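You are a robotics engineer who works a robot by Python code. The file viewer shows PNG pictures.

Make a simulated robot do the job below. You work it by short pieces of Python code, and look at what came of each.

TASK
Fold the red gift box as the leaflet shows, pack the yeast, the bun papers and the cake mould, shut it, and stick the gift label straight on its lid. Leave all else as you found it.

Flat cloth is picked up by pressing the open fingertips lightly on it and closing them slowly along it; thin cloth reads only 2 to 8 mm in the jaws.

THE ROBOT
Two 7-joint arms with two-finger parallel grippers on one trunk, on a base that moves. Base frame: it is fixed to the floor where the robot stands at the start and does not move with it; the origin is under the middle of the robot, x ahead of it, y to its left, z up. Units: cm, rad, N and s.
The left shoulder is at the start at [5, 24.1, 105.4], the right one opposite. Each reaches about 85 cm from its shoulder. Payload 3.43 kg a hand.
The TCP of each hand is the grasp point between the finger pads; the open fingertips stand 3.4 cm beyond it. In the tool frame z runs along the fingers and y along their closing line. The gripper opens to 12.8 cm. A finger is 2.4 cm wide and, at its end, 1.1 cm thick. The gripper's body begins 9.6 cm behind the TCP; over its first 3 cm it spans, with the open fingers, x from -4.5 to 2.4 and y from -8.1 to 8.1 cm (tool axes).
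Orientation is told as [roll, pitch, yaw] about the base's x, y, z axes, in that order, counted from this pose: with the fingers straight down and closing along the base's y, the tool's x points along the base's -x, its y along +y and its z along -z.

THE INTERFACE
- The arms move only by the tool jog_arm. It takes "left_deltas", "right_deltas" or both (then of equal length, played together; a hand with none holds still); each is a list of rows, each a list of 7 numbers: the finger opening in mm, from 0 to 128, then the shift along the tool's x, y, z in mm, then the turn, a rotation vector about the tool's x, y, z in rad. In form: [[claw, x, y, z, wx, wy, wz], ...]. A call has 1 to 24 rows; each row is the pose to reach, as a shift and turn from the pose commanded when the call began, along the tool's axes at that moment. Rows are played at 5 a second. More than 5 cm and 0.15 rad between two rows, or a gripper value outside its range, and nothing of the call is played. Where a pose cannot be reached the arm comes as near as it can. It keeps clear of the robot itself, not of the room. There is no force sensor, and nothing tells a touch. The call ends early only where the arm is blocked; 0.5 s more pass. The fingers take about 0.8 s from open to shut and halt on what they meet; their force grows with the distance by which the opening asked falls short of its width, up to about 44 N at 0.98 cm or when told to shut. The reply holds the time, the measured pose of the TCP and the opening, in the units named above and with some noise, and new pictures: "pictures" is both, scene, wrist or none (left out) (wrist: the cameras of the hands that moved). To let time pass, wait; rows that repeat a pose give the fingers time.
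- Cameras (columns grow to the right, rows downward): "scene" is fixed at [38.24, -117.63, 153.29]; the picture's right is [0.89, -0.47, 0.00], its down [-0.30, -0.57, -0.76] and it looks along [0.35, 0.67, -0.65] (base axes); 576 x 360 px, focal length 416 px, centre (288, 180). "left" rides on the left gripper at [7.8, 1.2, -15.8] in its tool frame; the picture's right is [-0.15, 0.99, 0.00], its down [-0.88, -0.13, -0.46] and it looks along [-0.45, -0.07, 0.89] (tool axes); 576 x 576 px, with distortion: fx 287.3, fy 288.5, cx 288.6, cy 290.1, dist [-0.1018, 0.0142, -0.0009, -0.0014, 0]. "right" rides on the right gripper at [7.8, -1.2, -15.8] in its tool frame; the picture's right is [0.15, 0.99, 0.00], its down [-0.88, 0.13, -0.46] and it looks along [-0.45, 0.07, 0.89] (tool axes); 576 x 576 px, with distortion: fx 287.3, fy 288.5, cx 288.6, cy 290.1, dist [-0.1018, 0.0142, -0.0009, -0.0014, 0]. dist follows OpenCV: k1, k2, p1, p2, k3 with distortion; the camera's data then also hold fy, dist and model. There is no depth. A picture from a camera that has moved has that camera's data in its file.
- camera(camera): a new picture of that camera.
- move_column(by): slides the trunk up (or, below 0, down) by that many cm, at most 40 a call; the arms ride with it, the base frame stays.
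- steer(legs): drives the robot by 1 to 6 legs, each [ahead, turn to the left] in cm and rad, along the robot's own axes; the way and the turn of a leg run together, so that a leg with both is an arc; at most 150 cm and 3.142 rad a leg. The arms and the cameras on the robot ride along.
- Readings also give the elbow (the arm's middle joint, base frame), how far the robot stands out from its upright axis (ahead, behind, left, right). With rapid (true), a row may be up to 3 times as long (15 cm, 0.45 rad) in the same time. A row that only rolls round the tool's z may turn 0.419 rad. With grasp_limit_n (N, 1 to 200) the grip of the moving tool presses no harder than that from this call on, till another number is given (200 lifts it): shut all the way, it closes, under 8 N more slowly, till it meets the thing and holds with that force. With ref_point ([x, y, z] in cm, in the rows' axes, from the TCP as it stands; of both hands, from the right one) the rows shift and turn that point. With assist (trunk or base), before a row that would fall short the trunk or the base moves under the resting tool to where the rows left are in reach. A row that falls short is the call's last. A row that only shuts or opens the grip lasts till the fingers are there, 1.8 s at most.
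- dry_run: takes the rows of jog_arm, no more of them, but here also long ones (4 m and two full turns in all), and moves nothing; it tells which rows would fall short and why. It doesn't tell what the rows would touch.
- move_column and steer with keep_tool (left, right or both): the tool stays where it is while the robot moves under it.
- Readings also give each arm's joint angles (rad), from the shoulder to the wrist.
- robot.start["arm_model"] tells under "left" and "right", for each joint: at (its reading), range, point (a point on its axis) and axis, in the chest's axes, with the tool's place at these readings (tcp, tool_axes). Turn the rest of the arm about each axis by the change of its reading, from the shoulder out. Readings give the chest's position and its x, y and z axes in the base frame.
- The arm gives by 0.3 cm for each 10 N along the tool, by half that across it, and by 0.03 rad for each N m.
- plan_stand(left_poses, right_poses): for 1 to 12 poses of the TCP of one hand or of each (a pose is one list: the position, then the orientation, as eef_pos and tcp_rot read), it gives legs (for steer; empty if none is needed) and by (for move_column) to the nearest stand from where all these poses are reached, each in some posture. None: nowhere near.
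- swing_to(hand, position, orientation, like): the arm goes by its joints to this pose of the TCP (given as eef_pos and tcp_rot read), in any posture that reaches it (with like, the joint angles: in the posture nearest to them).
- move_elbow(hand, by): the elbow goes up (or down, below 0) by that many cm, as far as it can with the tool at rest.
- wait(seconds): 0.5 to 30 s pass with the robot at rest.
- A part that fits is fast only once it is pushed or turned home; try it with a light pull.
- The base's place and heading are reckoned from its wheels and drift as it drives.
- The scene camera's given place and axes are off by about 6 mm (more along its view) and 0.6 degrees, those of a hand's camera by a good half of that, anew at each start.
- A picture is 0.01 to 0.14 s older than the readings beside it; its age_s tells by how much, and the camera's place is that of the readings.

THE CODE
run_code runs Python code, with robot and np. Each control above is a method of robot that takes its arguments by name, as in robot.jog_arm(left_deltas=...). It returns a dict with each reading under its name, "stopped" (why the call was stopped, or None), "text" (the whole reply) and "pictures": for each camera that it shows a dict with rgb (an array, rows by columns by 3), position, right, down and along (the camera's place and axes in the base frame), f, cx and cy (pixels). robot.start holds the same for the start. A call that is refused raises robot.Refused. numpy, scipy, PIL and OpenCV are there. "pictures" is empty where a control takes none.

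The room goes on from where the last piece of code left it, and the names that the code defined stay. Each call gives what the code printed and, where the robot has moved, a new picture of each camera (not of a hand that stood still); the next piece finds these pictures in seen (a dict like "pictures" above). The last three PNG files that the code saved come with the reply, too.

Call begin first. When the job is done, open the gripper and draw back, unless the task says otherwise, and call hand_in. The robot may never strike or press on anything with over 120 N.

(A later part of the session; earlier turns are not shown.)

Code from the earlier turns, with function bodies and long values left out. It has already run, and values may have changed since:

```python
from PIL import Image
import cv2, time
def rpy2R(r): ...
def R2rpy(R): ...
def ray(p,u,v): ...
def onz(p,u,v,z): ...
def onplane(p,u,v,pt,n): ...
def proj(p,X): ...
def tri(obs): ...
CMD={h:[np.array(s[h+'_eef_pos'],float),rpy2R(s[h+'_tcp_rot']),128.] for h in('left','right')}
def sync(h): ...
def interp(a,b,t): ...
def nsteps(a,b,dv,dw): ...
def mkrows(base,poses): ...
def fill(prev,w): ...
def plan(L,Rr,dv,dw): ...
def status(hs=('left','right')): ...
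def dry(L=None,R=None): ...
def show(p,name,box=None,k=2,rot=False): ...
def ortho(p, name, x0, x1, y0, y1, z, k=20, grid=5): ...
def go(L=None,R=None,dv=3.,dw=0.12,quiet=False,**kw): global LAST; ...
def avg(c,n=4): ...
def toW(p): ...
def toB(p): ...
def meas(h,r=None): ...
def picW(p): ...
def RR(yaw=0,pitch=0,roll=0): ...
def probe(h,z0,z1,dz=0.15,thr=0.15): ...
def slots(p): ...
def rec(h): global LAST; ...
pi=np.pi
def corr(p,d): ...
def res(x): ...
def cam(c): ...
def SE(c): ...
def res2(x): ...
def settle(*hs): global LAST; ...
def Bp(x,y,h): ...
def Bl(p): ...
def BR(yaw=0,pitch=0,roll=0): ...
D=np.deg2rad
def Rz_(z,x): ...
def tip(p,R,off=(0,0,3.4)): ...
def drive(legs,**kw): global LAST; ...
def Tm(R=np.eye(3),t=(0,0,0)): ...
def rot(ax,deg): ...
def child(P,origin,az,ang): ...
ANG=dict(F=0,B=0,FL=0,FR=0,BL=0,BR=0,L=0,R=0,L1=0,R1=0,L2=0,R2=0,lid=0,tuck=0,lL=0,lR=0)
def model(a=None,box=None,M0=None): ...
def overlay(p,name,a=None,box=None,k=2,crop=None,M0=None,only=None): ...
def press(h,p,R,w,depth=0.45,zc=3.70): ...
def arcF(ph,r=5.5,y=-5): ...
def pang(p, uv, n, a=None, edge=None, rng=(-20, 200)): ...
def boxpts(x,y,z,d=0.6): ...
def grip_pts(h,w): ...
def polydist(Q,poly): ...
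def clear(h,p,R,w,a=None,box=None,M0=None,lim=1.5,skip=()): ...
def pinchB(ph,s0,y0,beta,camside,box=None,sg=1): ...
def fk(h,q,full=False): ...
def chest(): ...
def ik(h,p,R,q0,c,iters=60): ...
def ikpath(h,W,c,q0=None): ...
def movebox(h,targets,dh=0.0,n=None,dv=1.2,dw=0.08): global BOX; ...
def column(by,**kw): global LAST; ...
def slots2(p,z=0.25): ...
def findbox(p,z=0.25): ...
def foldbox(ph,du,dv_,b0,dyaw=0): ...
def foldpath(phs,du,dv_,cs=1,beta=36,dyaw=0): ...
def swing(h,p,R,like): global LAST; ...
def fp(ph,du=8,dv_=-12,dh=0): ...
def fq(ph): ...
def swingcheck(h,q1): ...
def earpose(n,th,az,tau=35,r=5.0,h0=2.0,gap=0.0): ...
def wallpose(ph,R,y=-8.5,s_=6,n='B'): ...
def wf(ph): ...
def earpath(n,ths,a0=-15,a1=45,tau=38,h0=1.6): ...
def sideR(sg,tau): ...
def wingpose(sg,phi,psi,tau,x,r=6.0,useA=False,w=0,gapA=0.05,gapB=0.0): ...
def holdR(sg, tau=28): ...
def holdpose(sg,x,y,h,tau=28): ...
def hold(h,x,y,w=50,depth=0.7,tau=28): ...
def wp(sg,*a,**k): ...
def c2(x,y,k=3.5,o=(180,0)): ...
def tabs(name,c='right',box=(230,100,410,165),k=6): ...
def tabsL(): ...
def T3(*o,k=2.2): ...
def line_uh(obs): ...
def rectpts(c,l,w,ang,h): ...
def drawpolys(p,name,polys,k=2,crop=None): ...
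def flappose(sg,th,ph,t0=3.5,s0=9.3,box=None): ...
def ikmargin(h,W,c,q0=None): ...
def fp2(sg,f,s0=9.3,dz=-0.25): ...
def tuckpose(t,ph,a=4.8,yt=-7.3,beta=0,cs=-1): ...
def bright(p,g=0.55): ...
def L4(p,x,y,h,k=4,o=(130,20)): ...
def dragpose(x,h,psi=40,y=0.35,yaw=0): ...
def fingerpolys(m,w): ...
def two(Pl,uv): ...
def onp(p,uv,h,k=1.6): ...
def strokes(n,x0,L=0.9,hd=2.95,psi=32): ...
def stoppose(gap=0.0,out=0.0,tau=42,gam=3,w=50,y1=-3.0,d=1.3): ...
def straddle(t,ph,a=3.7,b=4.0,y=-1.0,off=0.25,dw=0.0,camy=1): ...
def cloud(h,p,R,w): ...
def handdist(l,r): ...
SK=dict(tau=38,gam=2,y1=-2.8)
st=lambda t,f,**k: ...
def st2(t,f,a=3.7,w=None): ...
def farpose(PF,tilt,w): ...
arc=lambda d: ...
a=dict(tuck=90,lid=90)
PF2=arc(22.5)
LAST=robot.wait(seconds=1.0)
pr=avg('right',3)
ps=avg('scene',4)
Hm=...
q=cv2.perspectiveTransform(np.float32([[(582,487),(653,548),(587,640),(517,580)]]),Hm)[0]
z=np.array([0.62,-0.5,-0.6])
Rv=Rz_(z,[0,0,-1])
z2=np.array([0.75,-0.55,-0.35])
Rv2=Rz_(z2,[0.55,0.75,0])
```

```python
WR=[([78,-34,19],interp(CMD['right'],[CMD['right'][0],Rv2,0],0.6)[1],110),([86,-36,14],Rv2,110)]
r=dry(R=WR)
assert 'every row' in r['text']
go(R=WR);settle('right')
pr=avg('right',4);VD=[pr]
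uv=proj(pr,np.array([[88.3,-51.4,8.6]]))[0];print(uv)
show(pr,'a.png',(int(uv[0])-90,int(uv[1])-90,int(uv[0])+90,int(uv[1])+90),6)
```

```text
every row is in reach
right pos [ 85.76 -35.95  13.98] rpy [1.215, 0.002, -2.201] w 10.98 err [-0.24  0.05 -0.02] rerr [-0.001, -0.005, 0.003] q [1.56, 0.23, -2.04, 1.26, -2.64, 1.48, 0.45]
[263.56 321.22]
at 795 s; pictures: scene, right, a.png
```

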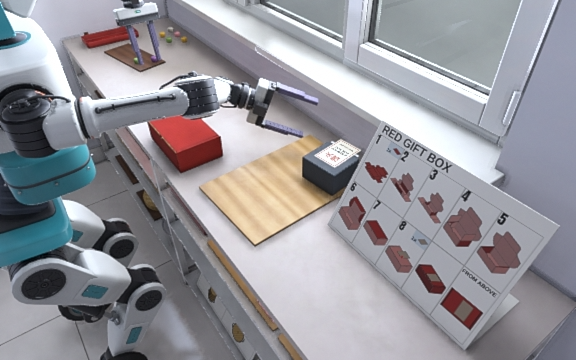

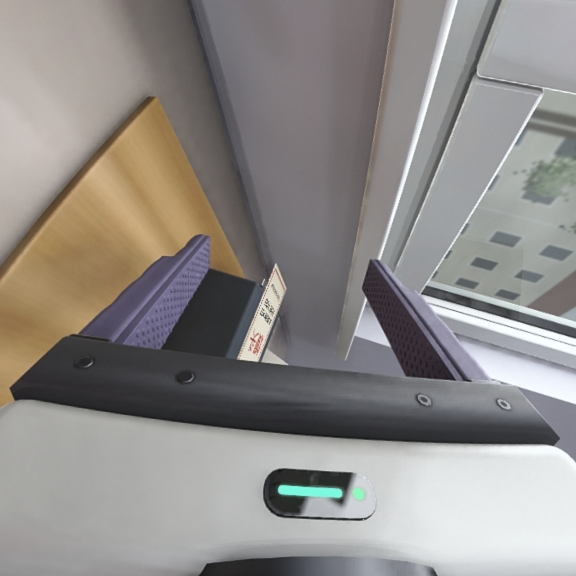

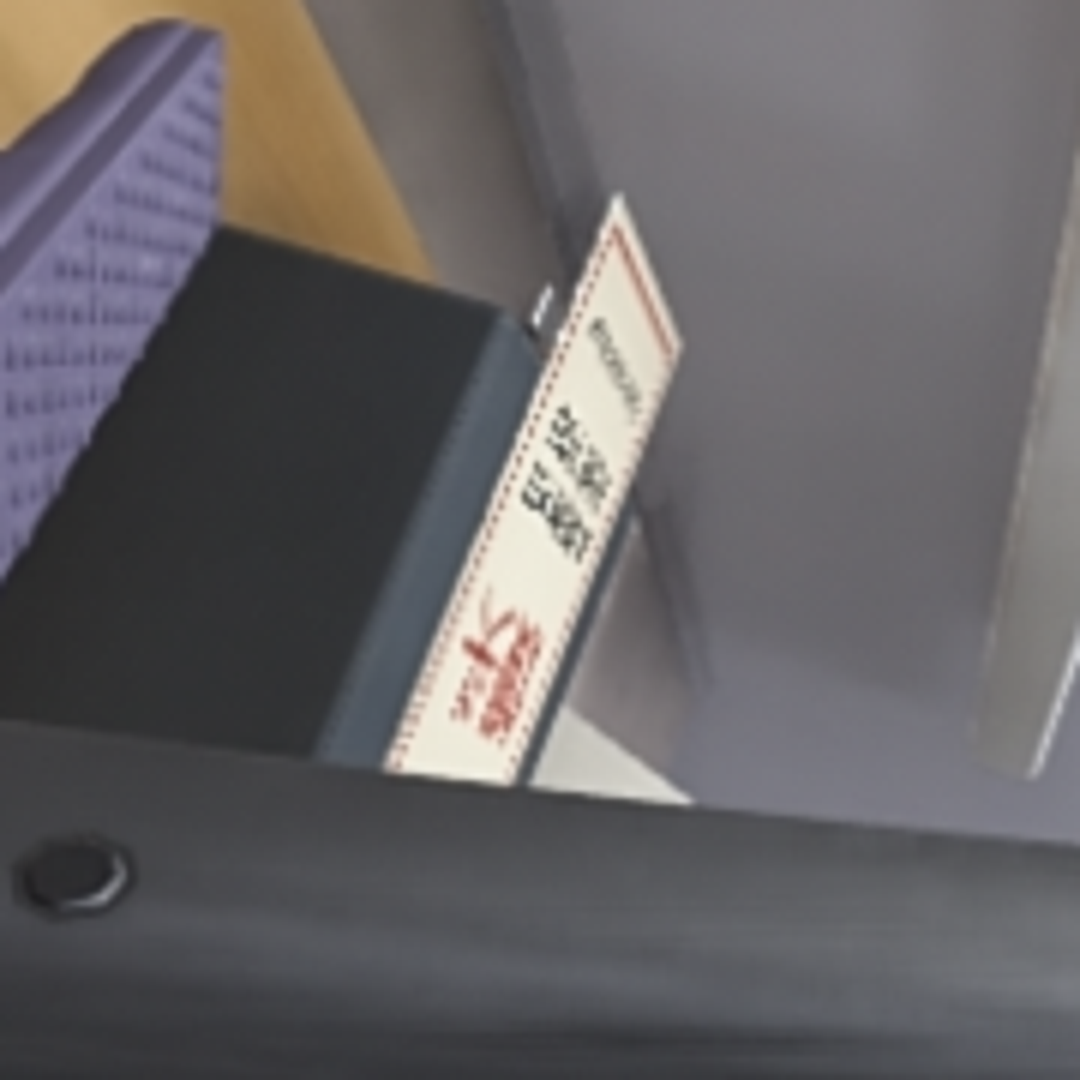

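```python
Rv3=Rz_([0.75,-0.6,-0.15],[0.55,0.75,0])
WR=[([88,-36,12.0],Rv3,110)]
print(clear('right',np.array(WR[0][0],float),Rv3,110,lim=4))
r=dry(R=WR)
if 'every row' in r['text']:
    go(R=WR);settle('right');pr=avg('right',4);VD.append(pr)
    uv=proj(pr,np.array([[90,-50,8.6]]))[0];print(uv)
    show(bright(pr,0.7),'a.png',(int(uv[0])-60,int(uv[1])-60,int(uv[0])+60,int(uv[1])+60),8)
else:
    ikpath('right',WR,chest())
```

```text
{'wrist:B': 3.7, 'wrist:lid': 3.6, 'wrist:lR': 3.8, 'wrist:R': 3.5, 'wrist:R1': 3.4, 'wrist:R2': 3.7}
every row is in reach
right pos [ 87.95 -35.87  11.99] rpy [1.411, -0.009, -2.248] w 10.98 err [-0.05  0.13 -0.01] rerr [0.001, 0.005, -0.004] q [1.43, 0.06, -2.13, 0.96, -2.78, 1.48, 0.53]
[258.71 318.18]
at 796 s; pictures: scene, right, a.png
```

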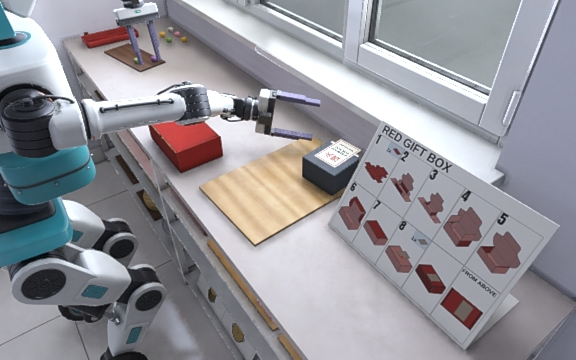

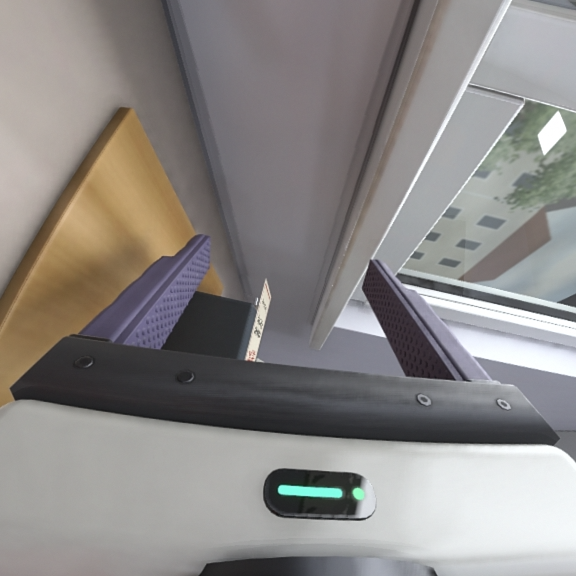

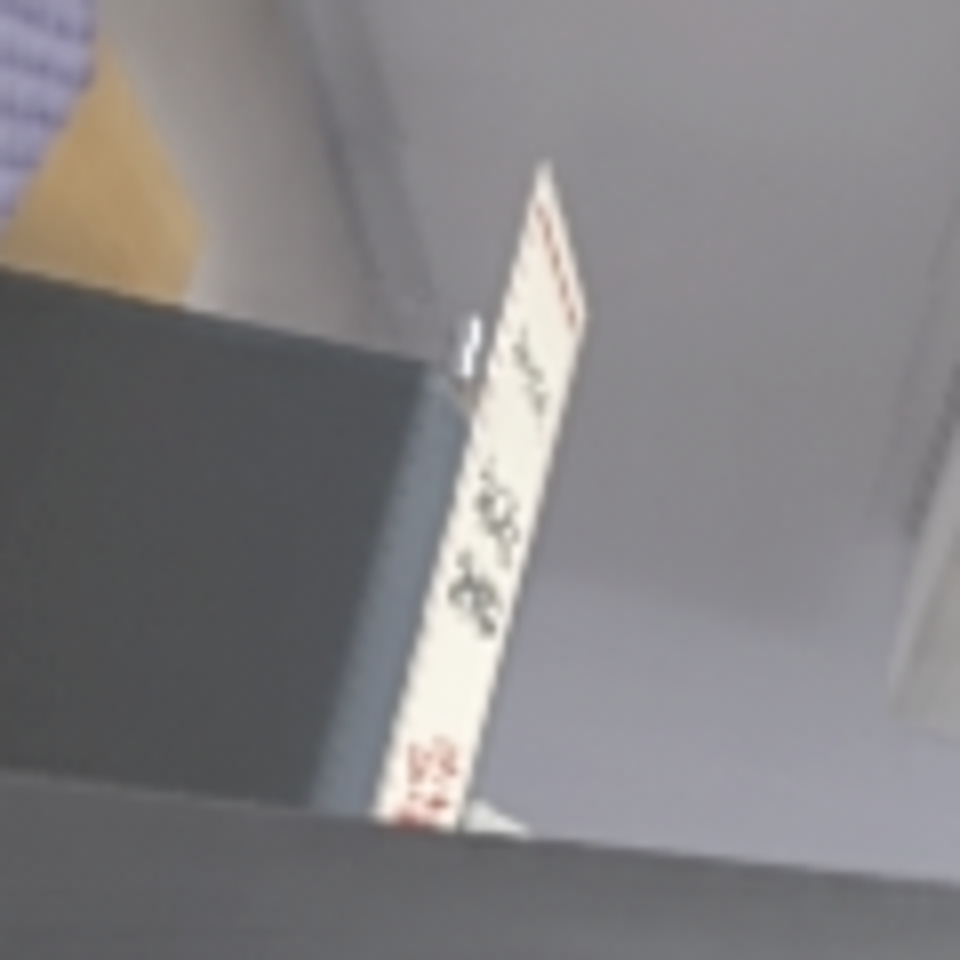

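```python
Rv4=RR(-pi,0.75)
WR=[([86,-36,16],Rv3),([83,-40,18],interp([np.zeros(3),Rv3,0],[np.zeros(3),Rv4,0],0.6)[1]),([86,-48,16.5],Rv4)]
r=dry(R=WR)
assert 'every row' in r['text']
go(R=WR);settle('right');pr=avg('right',4);VD.append(pr)
uv=proj(pr,np.array([[88,-51,8.6]]))[0];print(uv)
show(bright(pr,0.9),'a.png',(int(uv[0])-100,int(uv[1])-100,int(uv[0])+100,int(uv[1])+100),5)
```

```text
every row is in reach
right pos [ 86.06 -48.08  16.48] rpy [-0.008, 0.752, 3.135] w 10.98 err [ 0.06 -0.08 -0.02] rerr [0.006, -0.002, -0.001] q [1.47, 0.86, -1.49, 1.4, -2.09, 0.94, 0.7]
[312.78 291.27]
at 800 s; pictures: scene, right, a.png
```

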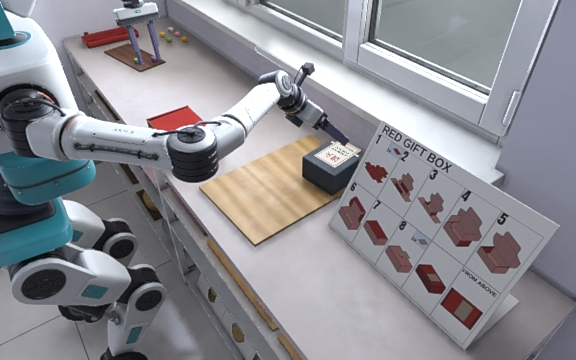

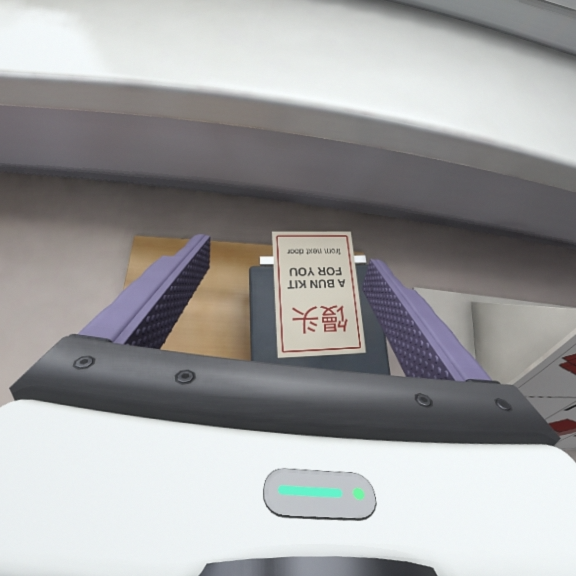

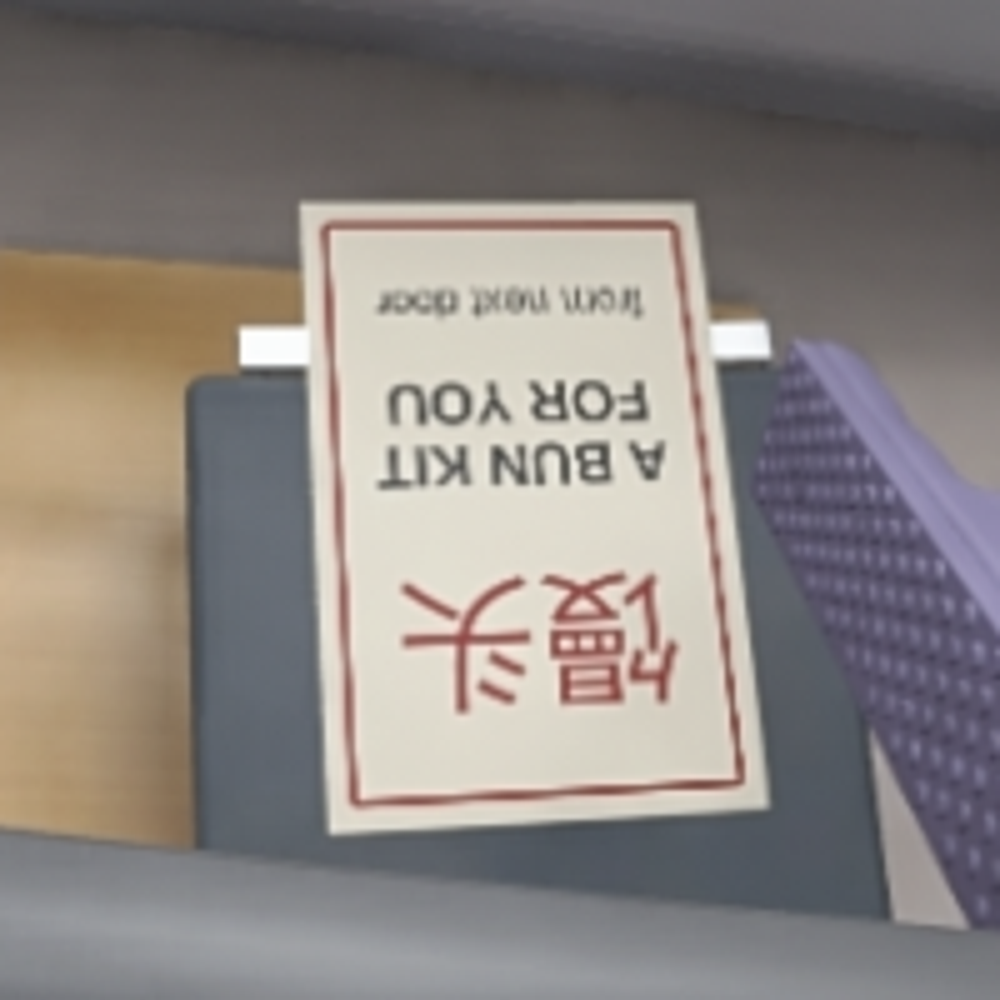

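```python
f0=lambda x,y:(VD[0],(x+.5)/6-.5+173,(y+.5)/6-.5+231)
f1=lambda x,y:(VD[1],(x+.5)/8-.5+198,(y+.5)/8-.5+258)
f2=lambda x,y:(VD[2],(x+.5)/5-.5+212,(y+.5)/5-.5+191)
LP={}
for n,o in dict(farL=[f0(619,190),f1(546,160),f2(300,201)],farR=[f0(684,347),f1(589,312),f2(695,202)],barL=[f0(550,287),f1(476,315),f2(238,326)],dispL=[f0(505,310),f1(428,364),f2(188,378)]).items():
    LP[n],res=tri(o);print(n,LP[n].round(2),res)
hl=(LP['farL'][2]+LP['farR'][2])/2
for n,xy in dict(nearL=(329,836),nearR=(770,807),farL2=(300,201),farR2=(695,202)).items(): LP[n]=onz(*f2(*xy),hl);print(n,LP[n].round(2))
LP['barR']=onz(*f2(769,321),LP['barL'][2]);print(LP['barR'])
e1=LP['farL2']-LP['nearL']+LP['farR2']-LP['nearR'];e1/=np.linalg.norm(e1);print('axis',np.rad2deg(np.arctan2(e1[1],e1[0])),np.linalg.norm(LP['farL2']-LP['nearL']),np.linalg.norm(LP['farL2']-LP['farR2']))
e2=np.array([-e1[1],e1[0],0])
for n in('barL','dispL'): d=LP[n]-LP['farL'];print(n,round(d@e1,2),round(d@e2,2),round(d[2],2))
# sill edges: rays in view 1 (side) and view 2 (top)
def edge_u(p,uv): 
    o,d=ray(p,*uv);return o,d
for nm,(a_,b_) in dict(top=((427,144),(288,104)),low=((372,140),(288,134))).items():
    o1,d1=ray(VD[1],*a_);o2,d2=ray(VD[2],*b_)
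    s=np.linalg.solve(np.stack([d1[[0,2]],-d2[[0,2]]],1),(o2-o1)[[0,2]]);print(nm,(o1+s[0]*d1).round(1),(o2+s[1]*d2).round(1))
show(VD[1],'a.png',k=1.7)
```

```text
farL [ 93.36 -46.65   8.63] [0.11, 0.05, 0.08]
farR [ 94.54 -54.17   8.73] [0.07, 0.03, 0.09]
barL [ 90.72 -45.86   8.52] [0.06, 0.02, 0.04]
dispL [ 89.69 -45.1    8.29] [0.05, 0.02, 0.03]
nearL [ 81.93 -48.52   8.68]
nearR [ 83.19 -56.03   8.68]
farL2 [ 93.26 -46.69   8.68]
farR2 [ 94.46 -54.21   8.68]
[ 92.28 -55.8    8.52]
axis 9.169869664082253 11.472131417693483 7.618909821824314
barL -2.48 1.2 -0.11
dispL -3.38 2.12 -0.34
top [ 97.5 -31.8  18.7] [ 97.5 -46.7  18.7]
low [ 98.3 -32.8  15.3] [ 98.3 -47.   15.3]
at 800 s; pictures: a.png
```

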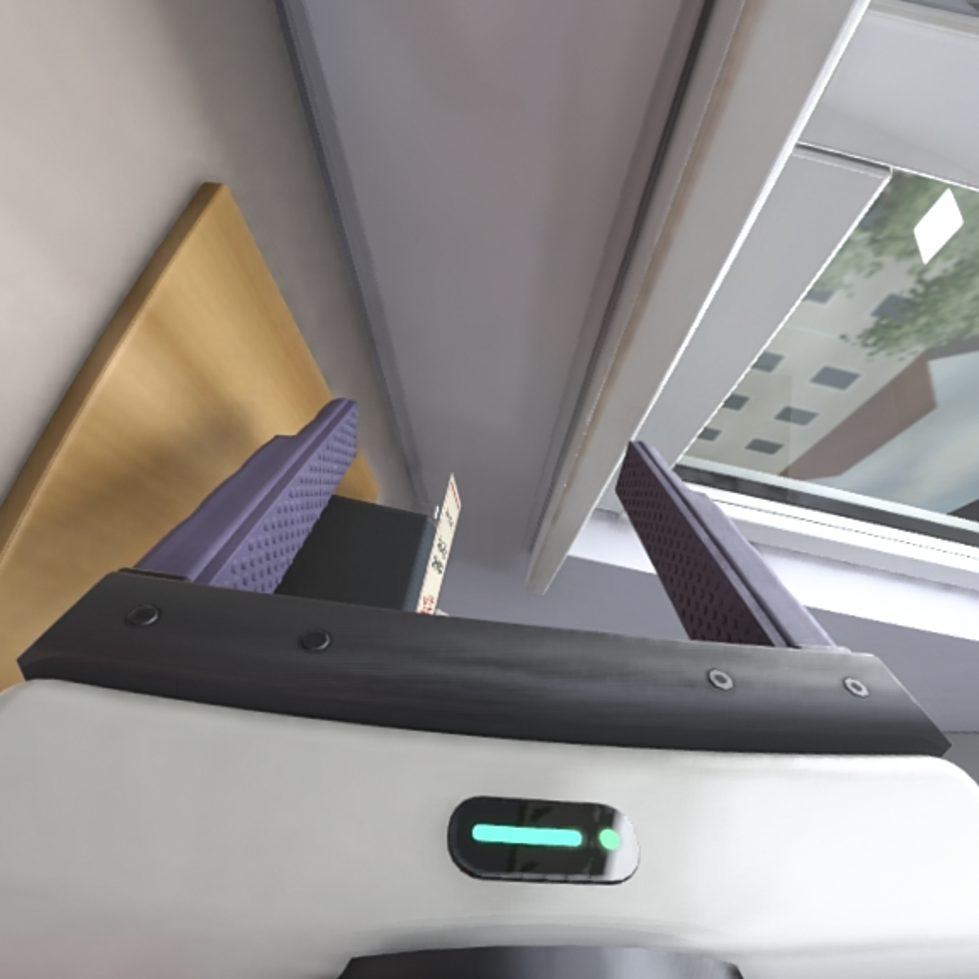

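```python
print([l for l in LAST['text'].split('\n') if 'stands' in l or 'trunk' in l], chest())
LO=np.array([93.31,-46.67,8.68]);LA=9.2
def labgrip(alpha=15,d=2.6,c1=0.15,pitch=5.5,cs=1,out=0.0,dz=0.0,O=None,ang=None):
    O=LO if O is None else O;a=D(LA if ang is None else ang)
    e1=np.array([np.cos(a),np.sin(a),0]);e2=np.array([-np.sin(a),np.cos(a),0]);al=D(alpha);pt=D(pitch)
    zh=-np.cos(al)*e2+np.sin(al)*e1;x=cs*(np.cos(al)*e1+np.sin(al)*e2)
    z=zh*np.cos(pt)-np.array([0,0,np.sin(pt)]);R=Rz_(z,x)
    return O+c1*e1-d*e2+[0,0,dz]-z*(3.4+out),R
def turned(P,ang,tipto):
    R=rot('z',ang)@P[1];return tip(tipto,R),R
for cs in(1,-1):
  for ch in(22,):
    c=np.array([21.3,-15.9,ch]);g=labgrip(cs=cs)
    Wt=[labgrip(cs=cs,out=8),g,turned(g,0,[88,-46,15]),turned(g,25,[85,-42,17]),turned(g,55,[84,-38,18]),turned(g,85,[82,-32,18]),turned(g,115,[74,-24,17]),turned(g,145,[64,-18,15]),turned(g,172,[52.2,-15.5,13]),turned(g,172,[52.2,-15.5,9.2])]
    print('cs',cs,'ch',ch);ikpath('right',Wt,c,q0=[1.3,0.1,-1.6,0.8,0.1,-1.4,-2.7 if cs>0 else 0.4])
```

```text
['trunk travel left (down, up): [-27.2, 12.9]', 'stands out: [72.8, 28.0, 57.8, 52.6]'] [ 15.98 -16.14  36.16]
cs 1 ch 22
   err 0.0 [ 1.54 -0.09 -2.    0.7   0.51 -1.84 -2.8 ] elbow [ 57. -36.  20.] wrist [ 80. -17.  12.]
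   err 0.0 [ 1.49  0.01 -1.95  0.59  0.4  -1.67 -2.86] elbow [ 57. -38.  19.] wrist [ 83. -25.  11.]
   err 0.0 [ 1.82  0.07 -2.23  1.1   0.81 -1.89 -2.67] elbow [ 57. -41.  29.] wrist [ 77. -21.  18.]
   err 0.0 [ 2.09  0.28 -2.29  1.78  0.72 -1.77 -2.5 ] elbow [ 53. -47.  36.] wrist [ 65. -24.  20.]
   err 0.0 [ 2.09  0.7  -2.21  2.17  0.24 -1.46 -2.7 ] elbow [ 48. -59.  33.] wrist [ 58. -33.  21.]
   err 0.0 [ 2.1   1.02 -2.23  2.23 -0.09 -0.79 -2.78] elbow [ 42. -66.  30.] wrist [ 57. -41.  21.]
   err 0.0 [ 1.99  1.17 -2.14  2.23 -0.74 -0.2  -2.36] elbow [ 39. -68.  27.] wrist [ 56. -44.  20.]
   err 0.0 [ 0.57  0.88 -0.5   2.12 -1.12  0.76 -2.35] elbow [ 39. -63.   6.] wrist [ 59. -44.  18.]
   err 0.0 [ 0.43  0.53 -0.31  2.09 -1.08  1.34 -2.42] elbow [ 39. -55.  -2.] wrist [ 60. -41.  16.]
   err 0.0 [ 0.33  0.48 -0.28  2.06 -1.14  1.4  -2.52] elbow [ 37. -54.  -4.] wrist [ 60. -41.  12.]
cs -1 ch 22
   err 0.0 [ 1.33 -0.06 -1.42  0.69 -0.15 -1.88  0.12] elbow [ 56. -36.  15.] wrist [ 80. -17.  12.]
   err 0.0 [ 1.29  0.01 -1.23  0.58 -0.33 -1.68  0.07] elbow [ 56. -38.  14.] wrist [ 83. -25.  11.]
   err 0.0 [ 1.03 -0.04 -0.64  1.1  -1.   -1.81 -0.39] elbow [ 54. -37.   7.] wrist [ 77. -21.  18.]
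   err 0.0 [ 0.69 -0.03 -0.49  1.78 -0.98 -1.54 -0.82] elbow [ 47. -38.  -1.] wrist [ 65. -24.  20.]
   err 0.0 [ 0.56  0.23 -0.4   2.17 -0.36 -1.35 -1.02] elbow [ 44. -46.  -3.] wrist [ 58. -33.  21.]
   err 0.0 [ 0.52  0.57 -0.31  2.23  0.38 -1.   -1.14] elbow [ 41. -56.   0.] wrist [ 57. -41.  21.]
   err 0.0 [ 0.56  0.93 -0.45  2.23  1.17 -0.57 -1.51] elbow [ 38. -64.   7.] wrist [ 56. -44.  20.]
   err 0.0 [ 0.42  0.59 -0.22  2.12  1.78 -1.06 -2.22] elbow [ 39. -57.  -1.] wrist [ 59. -44.  18.]
   err 0.0 [ 0.4   0.41 -0.22  2.09  1.98 -1.46 -2.37] elbow [ 39. -52.  -4.] wrist [ 60. -41.  16.]
   err 0.0 [ 0.31  0.39 -0.22  2.06  1.94 -1.49 -2.48] elbow [ 37. -52.  -5.] wrist [ 60. -41.  12.]
at 800 s; pictures: none, as the robot has not moved
```

```python
go(R=[([74,-38,32],RR(-pi,0.9),40)],L=[([54,10,33],RR(pi/2,0),100)])
settle('left','right')
K0=(avg('left',2),avg('scene',2))
column(24-chest()[2])
K1=(avg('left',2),avg('scene',2))
status()
Image.fromarray(np.concatenate([cv2.resize(x[0]['rgb'][0:260,280:576],None,fx=2,fy=2,interpolation=cv2.INTER_CUBIC) for x in(K0,K1)],1)).save('a.png')
Image.fromarray(np.concatenate([cv2.resize(x[1]['rgb'][180:360,0:220],None,fx=3,fy=3,interpolation=cv2.INTER_CUBIC) for x in(K0,K1)],1)).save('b.png')
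```

```text
left pos [53.99 10.21 32.99] rpy [0.002, -0.005, 1.574] w 10.06 err [-0.01  0.21 -0.01] rerr [0.005, 0.002, 0.003] q [2.41, 0.92, -1.95, 1.87, -1.01, 1.74, -0.68]
right pos [ 73.95 -38.09  31.99] rpy [-0.001, 0.902, -3.141] w 6.47 err [-0.05 -0.09 -0.01] rerr [0.001, -0.002, 0.001] q [1.79, 0.95, -1.48, 2.03, -2.14, 1.35, 1.14]
None [ 15.95 -16.17  24.25] [-15.1, 25.0]
left pos [54.07 10.27 20.95] rpy [0.004, -0.003, 1.574] w 10.06 err [0. 0. 0.] rerr [0.0, 0.0, 0.0] q [2.41, 0.92, -1.95, 1.87, -1.01, 1.73, -0.69]
right pos [ 73.78 -38.05  19.92] rpy [0.001, 0.904, -3.141] w 3.95 err [0. 0. 0.] rerr [0.0, 0.0, 0.0] q [1.8, 0.95, -1.49, 2.03, -2.15, 1.35, 1.15]
at 805 s; pictures: scene, right, left, a.png, b.png
```

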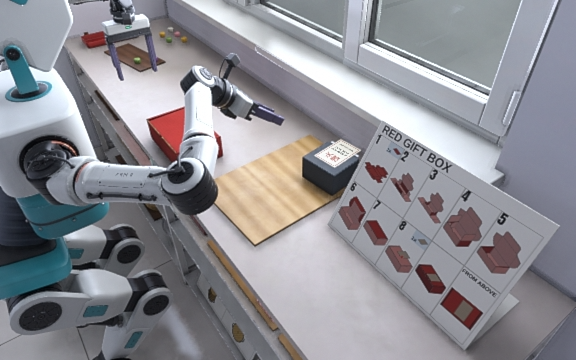

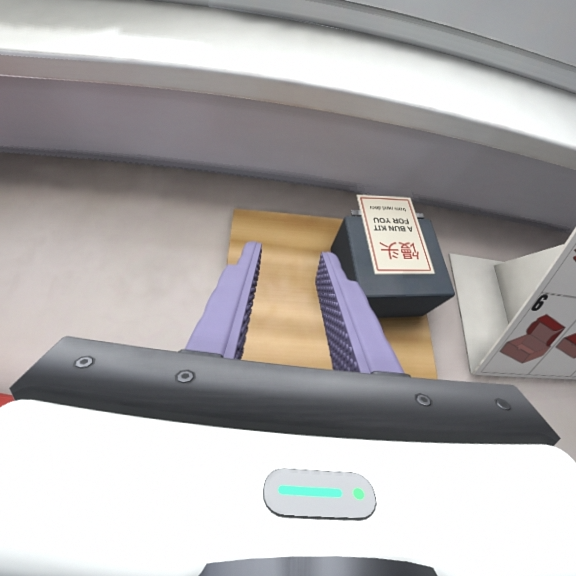

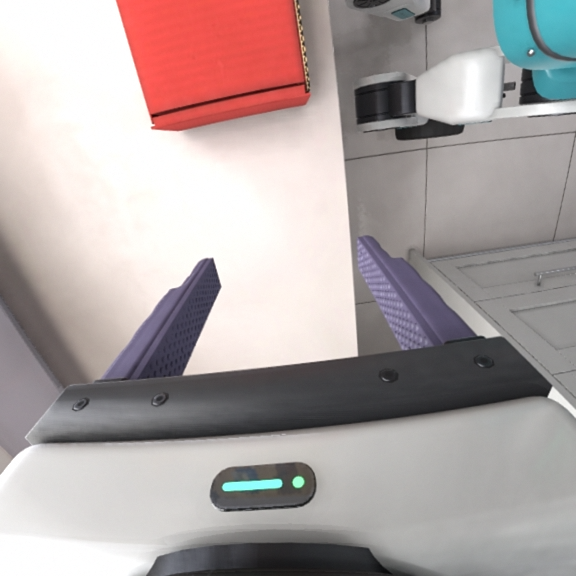

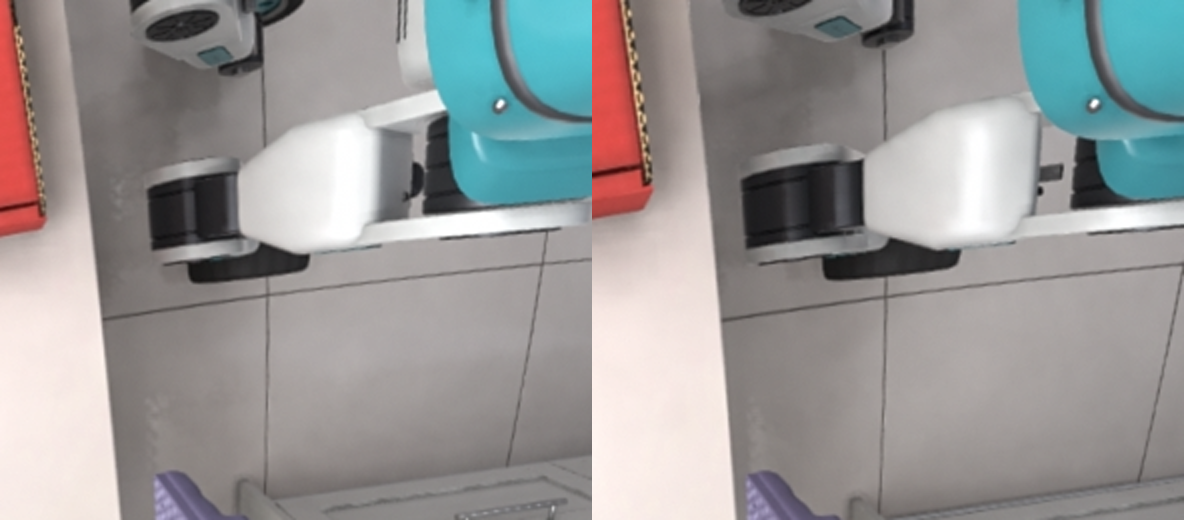

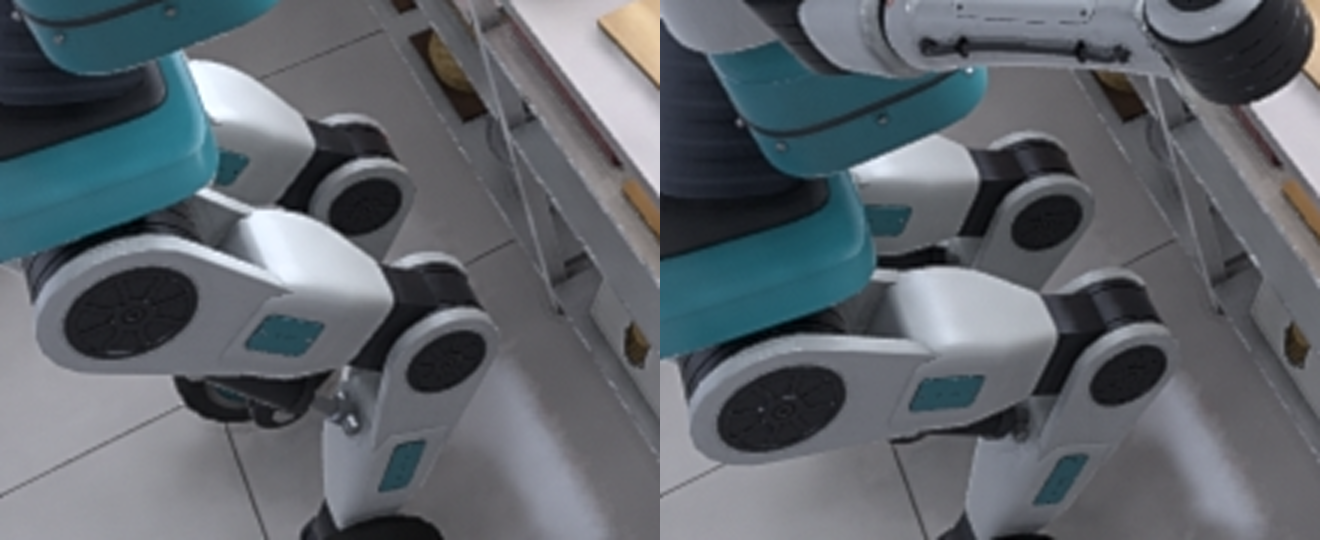

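```python
for K,uv,uvs in((K0,(354,102),(400/3,180+165/3)),(K1,(355,102),((1075-660)/3,180+180/3))):
    X,res=tri([(K[0],*uv),(K[1],*uvs)]);print(X.round(1),res,[onz(K[0],*uv,h).round(1) for h in(-30,-40,-50)])
print(onz(K1[0],343,150,0),onz(K1[0],353,300,0),LAST['right_elbow'] if 'right_elbow' in LAST else [k for k in LAST])
```

```text
[ 35.   -4.8 -34.6] [0.62, 0.62] [array([ 35.4,  -4.3, -30. ]), array([ 33.1,  -5.1, -40. ]), array([ 30.9,  -6. , -50. ])]
[ 36.3  -3.9 -39. ] [0.43, 0.43] [array([ 37.9,  -3.1, -30. ]), array([ 35.7,  -3.9, -40. ]), array([ 33.4,  -4.7, -50. ])]
[46.5   4.36  0.  ] [46.31 24.83  0.  ] [48.7, -58.4, 102.78]
at 805 s; pictures: none, as the robot has not moved
```

```python
g=labgrip(cs=-1)
Psw=turned(g,30,[82,-42,24])
q1,e,el,wr=ik('right',Psw[0],Psw[1],[1.75,0.6,-1.6,1.9,0.0,-1.4,0.3],chest(),iters=8)
print(q1.round(2),e,el.round(0),wr.round(0))
swingcheck('right',q1)
```

```text
[ 1.72  0.52 -1.69  1.77  0.24 -1.85  0.1 ] 5.293611899987628e-14 [ 49. -54.  28.] [ 60. -26.  27.]
[ 73. -39.  20.] [ 0.8 -0.  -0.6] {}
[ 70. -23.  20.] [ 0.6  0.6 -0.6] {}
[ 67. -14.  28.] [ 0.4  0.9 -0.2] {}
[ 69. -13.  38.] [0.5 0.8 0.3] {}
[ 77. -20.  41.] [0.8 0.4 0.5] {}
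[ 82. -30.  35.] [ 1.  -0.1  0.3] {}
[ 79. -40.  24.] [ 0.8 -0.6 -0.1] {}
at 805 s; pictures: none, as the robot has not moved
```

```python
go(L=[([46,16,24],)],quiet=True)
try:
    swing('right',Psw[0],Psw[1],q1)
except robot.Refused as ex:
    print('refused',ex)
print(toW(LAST['right_elbow']))
```

```text
right pos [ 79.17 -40.05  24.31] rpy [-1.477, -0.002, 0.944] w 3.95 err [0. 0. 0.] rerr [0.0, 0.0, 0.0] q [1.73, 0.54, -1.7, 1.78, 0.24, -1.87, 0.1]
[ 48.75 -53.73  28.31]
at 812 s; pictures: scene, right, left
```

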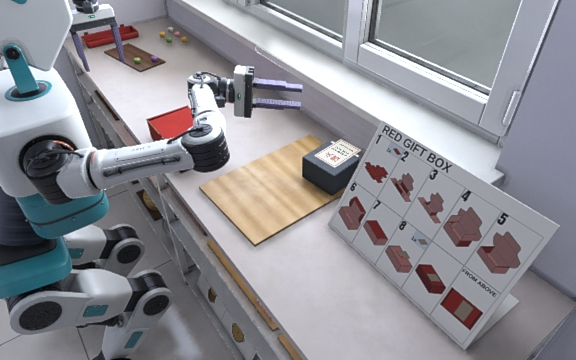

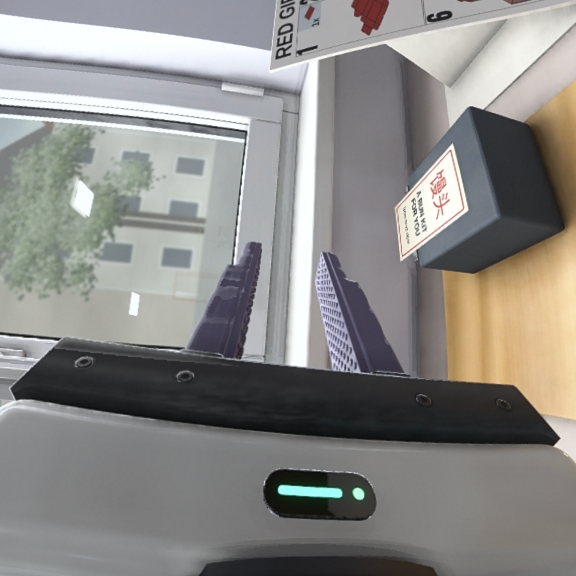

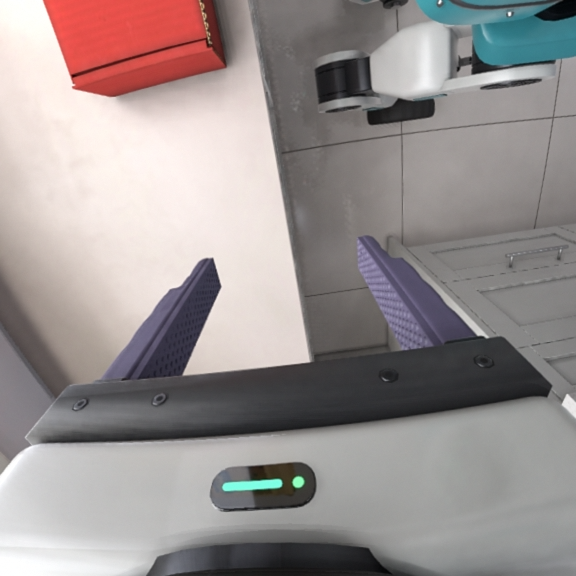

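```python
drive([[5.3,0]])
print(chest());status()
pre=labgrip(cs=-1,out=7);g=labgrip(cs=-1)
WR=[(pre[0]+[-1,0,7],pre[1],24),pre,g]
r=dry(R=WR)
ikpath('right',WR,chest())
print([clear('right',x[0],x[1],24,lim=4) for x in WR])
pr=avg('right',3)
def labpoly(O=None,ang=None,L=11.45,Wd=7.6):
    O=LO if O is None else O;a=D(LA if ang is None else ang);e1=np.array([np.cos(a),np.sin(a),0]);e2=np.array([-np.sin(a),np.cos(a),0])
    return np.array([O,O-Wd*e2,O-Wd*e2-L*e1,O-L*e1])
def barpoly(O=None):
    O=LO if O is None else O;a=D(LA);e1=np.array([np.cos(a),np.sin(a),0]);e2=np.array([-np.sin(a),np.cos(a),0]);z=np.array([0,0,-0.15])
    return np.array([O-2.48*e1+1.2*e2+z,O-2.48*e1-8.8*e2+z,O-3.3*e1-8.8*e2+z,O-3.3*e1+1.2*e2+z])
uv=proj(pr,np.array([[88,-51,8.6]]))[0]
drawpolys(pr,'a.png',[labpoly(),barpoly()],k=5,crop=(uv[0]-90,uv[1]-90,uv[0]+90,uv[1]+90))
```

```text
stopped in leg 1: the robot was blocked (the scanner: something stands in the base's way); the commanded pose is now the measured one [20.81, -13.6, 0.143] [ 18.95 -16.09]
[ 18.83 -16.12  24.28]
left pos [48.84 15.75 23.98] rpy [0.004, -0.003, 1.574] w 10.06 err [0. 0. 0.] rerr [0.0, 0.0, 0.0] q [2.6, 1.18, -1.92, 2.04, -0.94, 1.95, -0.67]
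right pos [ 82.11 -39.99  24.27] rpy [-1.477, -0.004, 0.944] w 3.95 err [0. 0. 0.] rerr [0.0, 0.0, 0.0] q [1.73, 0.54, -1.7, 1.78, 0.24, -1.87, 0.1]
right hand would fall short: row 3 (row 3: the arm is stretched; short by 4.6 cm and 0.0 rad; the last pose is in reach with the trunk moved by -5.0 cm; with assist the robot looks for a place from which the rows are in reach)
   err 0.0 [ 1.45 -0.09 -1.49  0.58 -0.03 -1.81  0.08] elbow [ 54. -35.  21.] wrist [ 79. -18.  19.]
   err 0.5 [ 1.33 -0.27 -1.34  0.2  -0.24 -1.6   0.17] elbow [ 52. -30.  18.] wrist [ 80. -19.  12.]
   err 1.7 [ 1.3  -0.09 -1.25  0.33 -0.32 -1.54  0.14] elbow [ 54. -35.  17.] wrist [ 81. -25.  12.]
[{}, {'body:table': 2.5}, {'body:table': 1.9}]
at 816 s; pictures: scene, right, left, a.png
```

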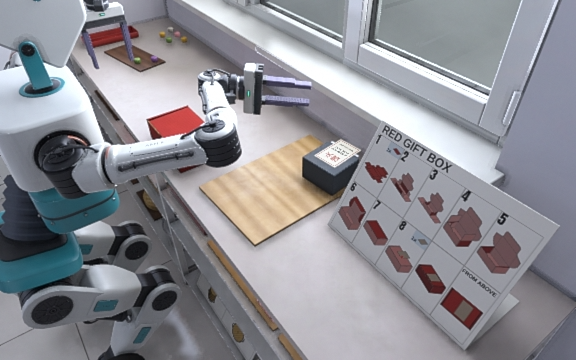

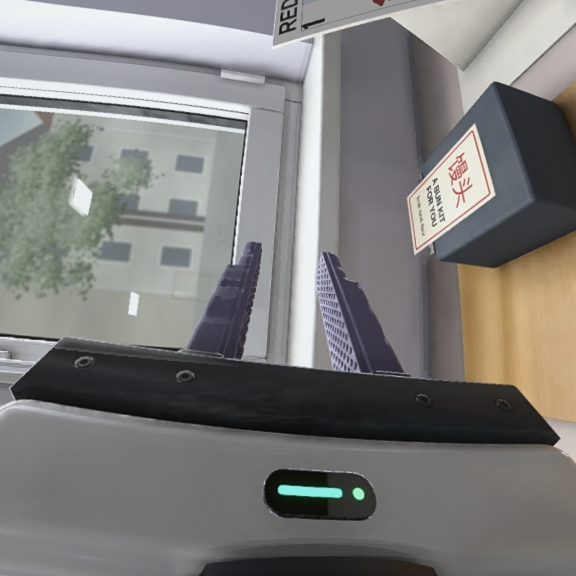

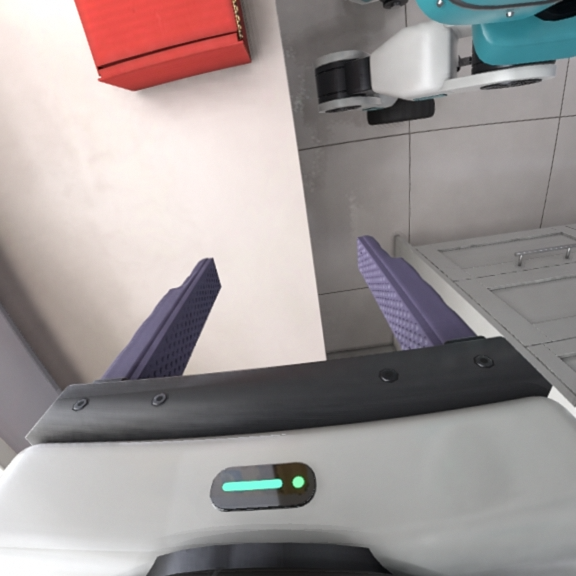

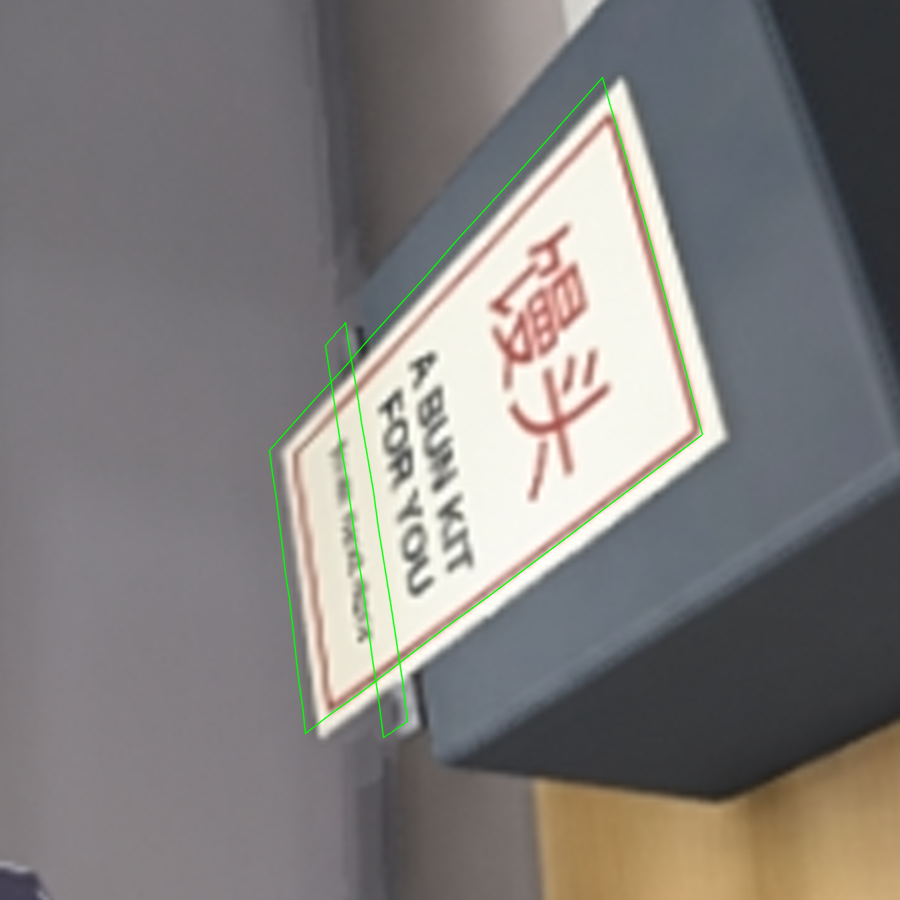

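```python
def c1min(alpha,d,m=0.35): return -2.48+m+1.2/np.cos(D(alpha))+(1.2+d)*np.tan(D(alpha))
c=chest()
for ch in(24,20,17,14):
    for al,d in((15,2.6),(19,2.4),(23,2.2),(27,2.0)):
        g=labgrip(al,d,c1min(al,d),cs=-1)
        q,e,el,wr=ik('right',g[0],g[1],[1.4,0.0,-1.5,0.7,0,-1.6,0.1],np.array([c[0],c[1],ch]),iters=9)
        print(ch,al,round(c1min(al,d),2),'err %.1f'%e,q.round(2),el.round(0))
```

```text
24 15 0.13 err 1.6 [ 1.35 -0.08 -1.53  0.34 -0.04 -1.55  0.19] [ 54. -36.  17.]
24 19 0.38 err 0.0 [ 1.35 -0.08 -1.53  0.34 -0.04 -1.49  0.19] [ 54. -36.  17.]
24 23 0.62 err 0.0 [ 1.34  0.06 -1.54  0.62 -0.05 -1.56  0.18] [ 54. -40.  17.]
24 27 0.85 err 0.0 [ 1.33  0.16 -1.55  0.79 -0.06 -1.57  0.18] [ 54. -43.  17.]
20 15 0.13 err 0.7 [ 1.42 -0.24 -1.51  0.03 -0.02 -1.4   0.13] [ 53. -31.  16.]
20 19 0.38 err 0.0 [ 1.41 -0.01 -1.52  0.5  -0.03 -1.58  0.12] [ 54. -38.  15.]
20 23 0.62 err 0.0 [ 1.4   0.1  -1.52  0.71 -0.03 -1.61  0.11] [ 54. -41.  15.]
20 27 0.85 err 0.0 [ 1.4   0.19 -1.53  0.86 -0.04 -1.61  0.11] [ 54. -44.  15.]
17 15 0.13 err 0.2 [ 1.47 -0.19 -1.5   0.13 -0.01 -1.46  0.08] [ 54. -32.  14.]
17 19 0.38 err 0.0 [ 1.45  0.02 -1.51  0.56 -0.02 -1.61  0.07] [ 55. -39.  13.]
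17 23 0.62 err 0.0 [ 1.45  0.12 -1.51  0.75 -0.02 -1.63  0.07] [ 55. -42.  13.]
17 27 0.85 err 0.0 [ 1.44  0.2  -1.51  0.9  -0.02 -1.63  0.06] [ 54. -45.  13.]
14 15 0.13 err 0.0 [ 1.52 -0.15 -1.49  0.21 -0.   -1.51  0.03] [ 54. -34.  12.]
14 19 0.38 err 0.0 [ 1.5   0.04 -1.49  0.59 -0.   -1.63  0.02] [ 55. -39.  12.]
14 23 0.62 err 0.0 [ 1.49  0.13 -1.5   0.78 -0.   -1.65  0.02] [ 55. -42.  12.]
14 27 0.85 err 0.0 [ 1.49  0.21 -1.5   0.92 -0.   -1.64  0.01] [ 54. -45.  12.]
at 816 s; pictures: none, as the robot has not moved
```

```python
column(-5)
GK=dict(alpha=20,d=2.4,c1=c1min(20,2.4),cs=-1)
pre=labgrip(out=5.5,**GK);g=labgrip(**GK)
WR=[(pre[0]+[-1,0,7],pre[1],26),(pre[0]+[0,0,3.5],pre[1])]
r=dry(R=WR+[pre,g])
assert 'every row' in r['text']
go(R=WR[:1],dv=2);print('elbow',toW(LAST['right_elbow']))
go(R=WR[1:],dv=1.2);settle('right');print('elbow',toW(LAST['right_elbow']))
pr=avg('right',4);VD.append(pr)
uv=proj(pr,np.array([[89,-50,8.6]]))[0];o3=(int(uv[0])-90,int(uv[1])-110);print(o3)
drawpolys(pr,'a.png',[labpoly(),barpoly()],k=5,crop=(o3[0],o3[1],o3[0]+180,o3[1]+220))
```

```text
None [ 18.77 -16.14  19.42] [-10.4, 29.7]
every row is in reach
right pos [ 88.88 -41.14  16.52] rpy [-1.477, -0.003, 0.513] w 2.58 err [ 0.06  0.09 -0.01] rerr [-0.0, -0.004, 0.003] q [1.61, 0.11, -1.7, 0.91, 0.23, -1.86, 0.1]
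elbow [ 55.42 -41.05  20.72]
right pos [ 89.84 -41.28  13.16] rpy [-1.477, -0.001, 0.51] w 2.58 err [ 0.02 -0.05  0.13] rerr [-0.001, -0.002, 0.0] q [1.55, 0.06, -1.71, 0.8, 0.2, -1.8, 0.14]
elbow [ 55.27 -39.66  18.57]
(256, 79)
at 820 s; pictures: scene, right, left, a.png
```

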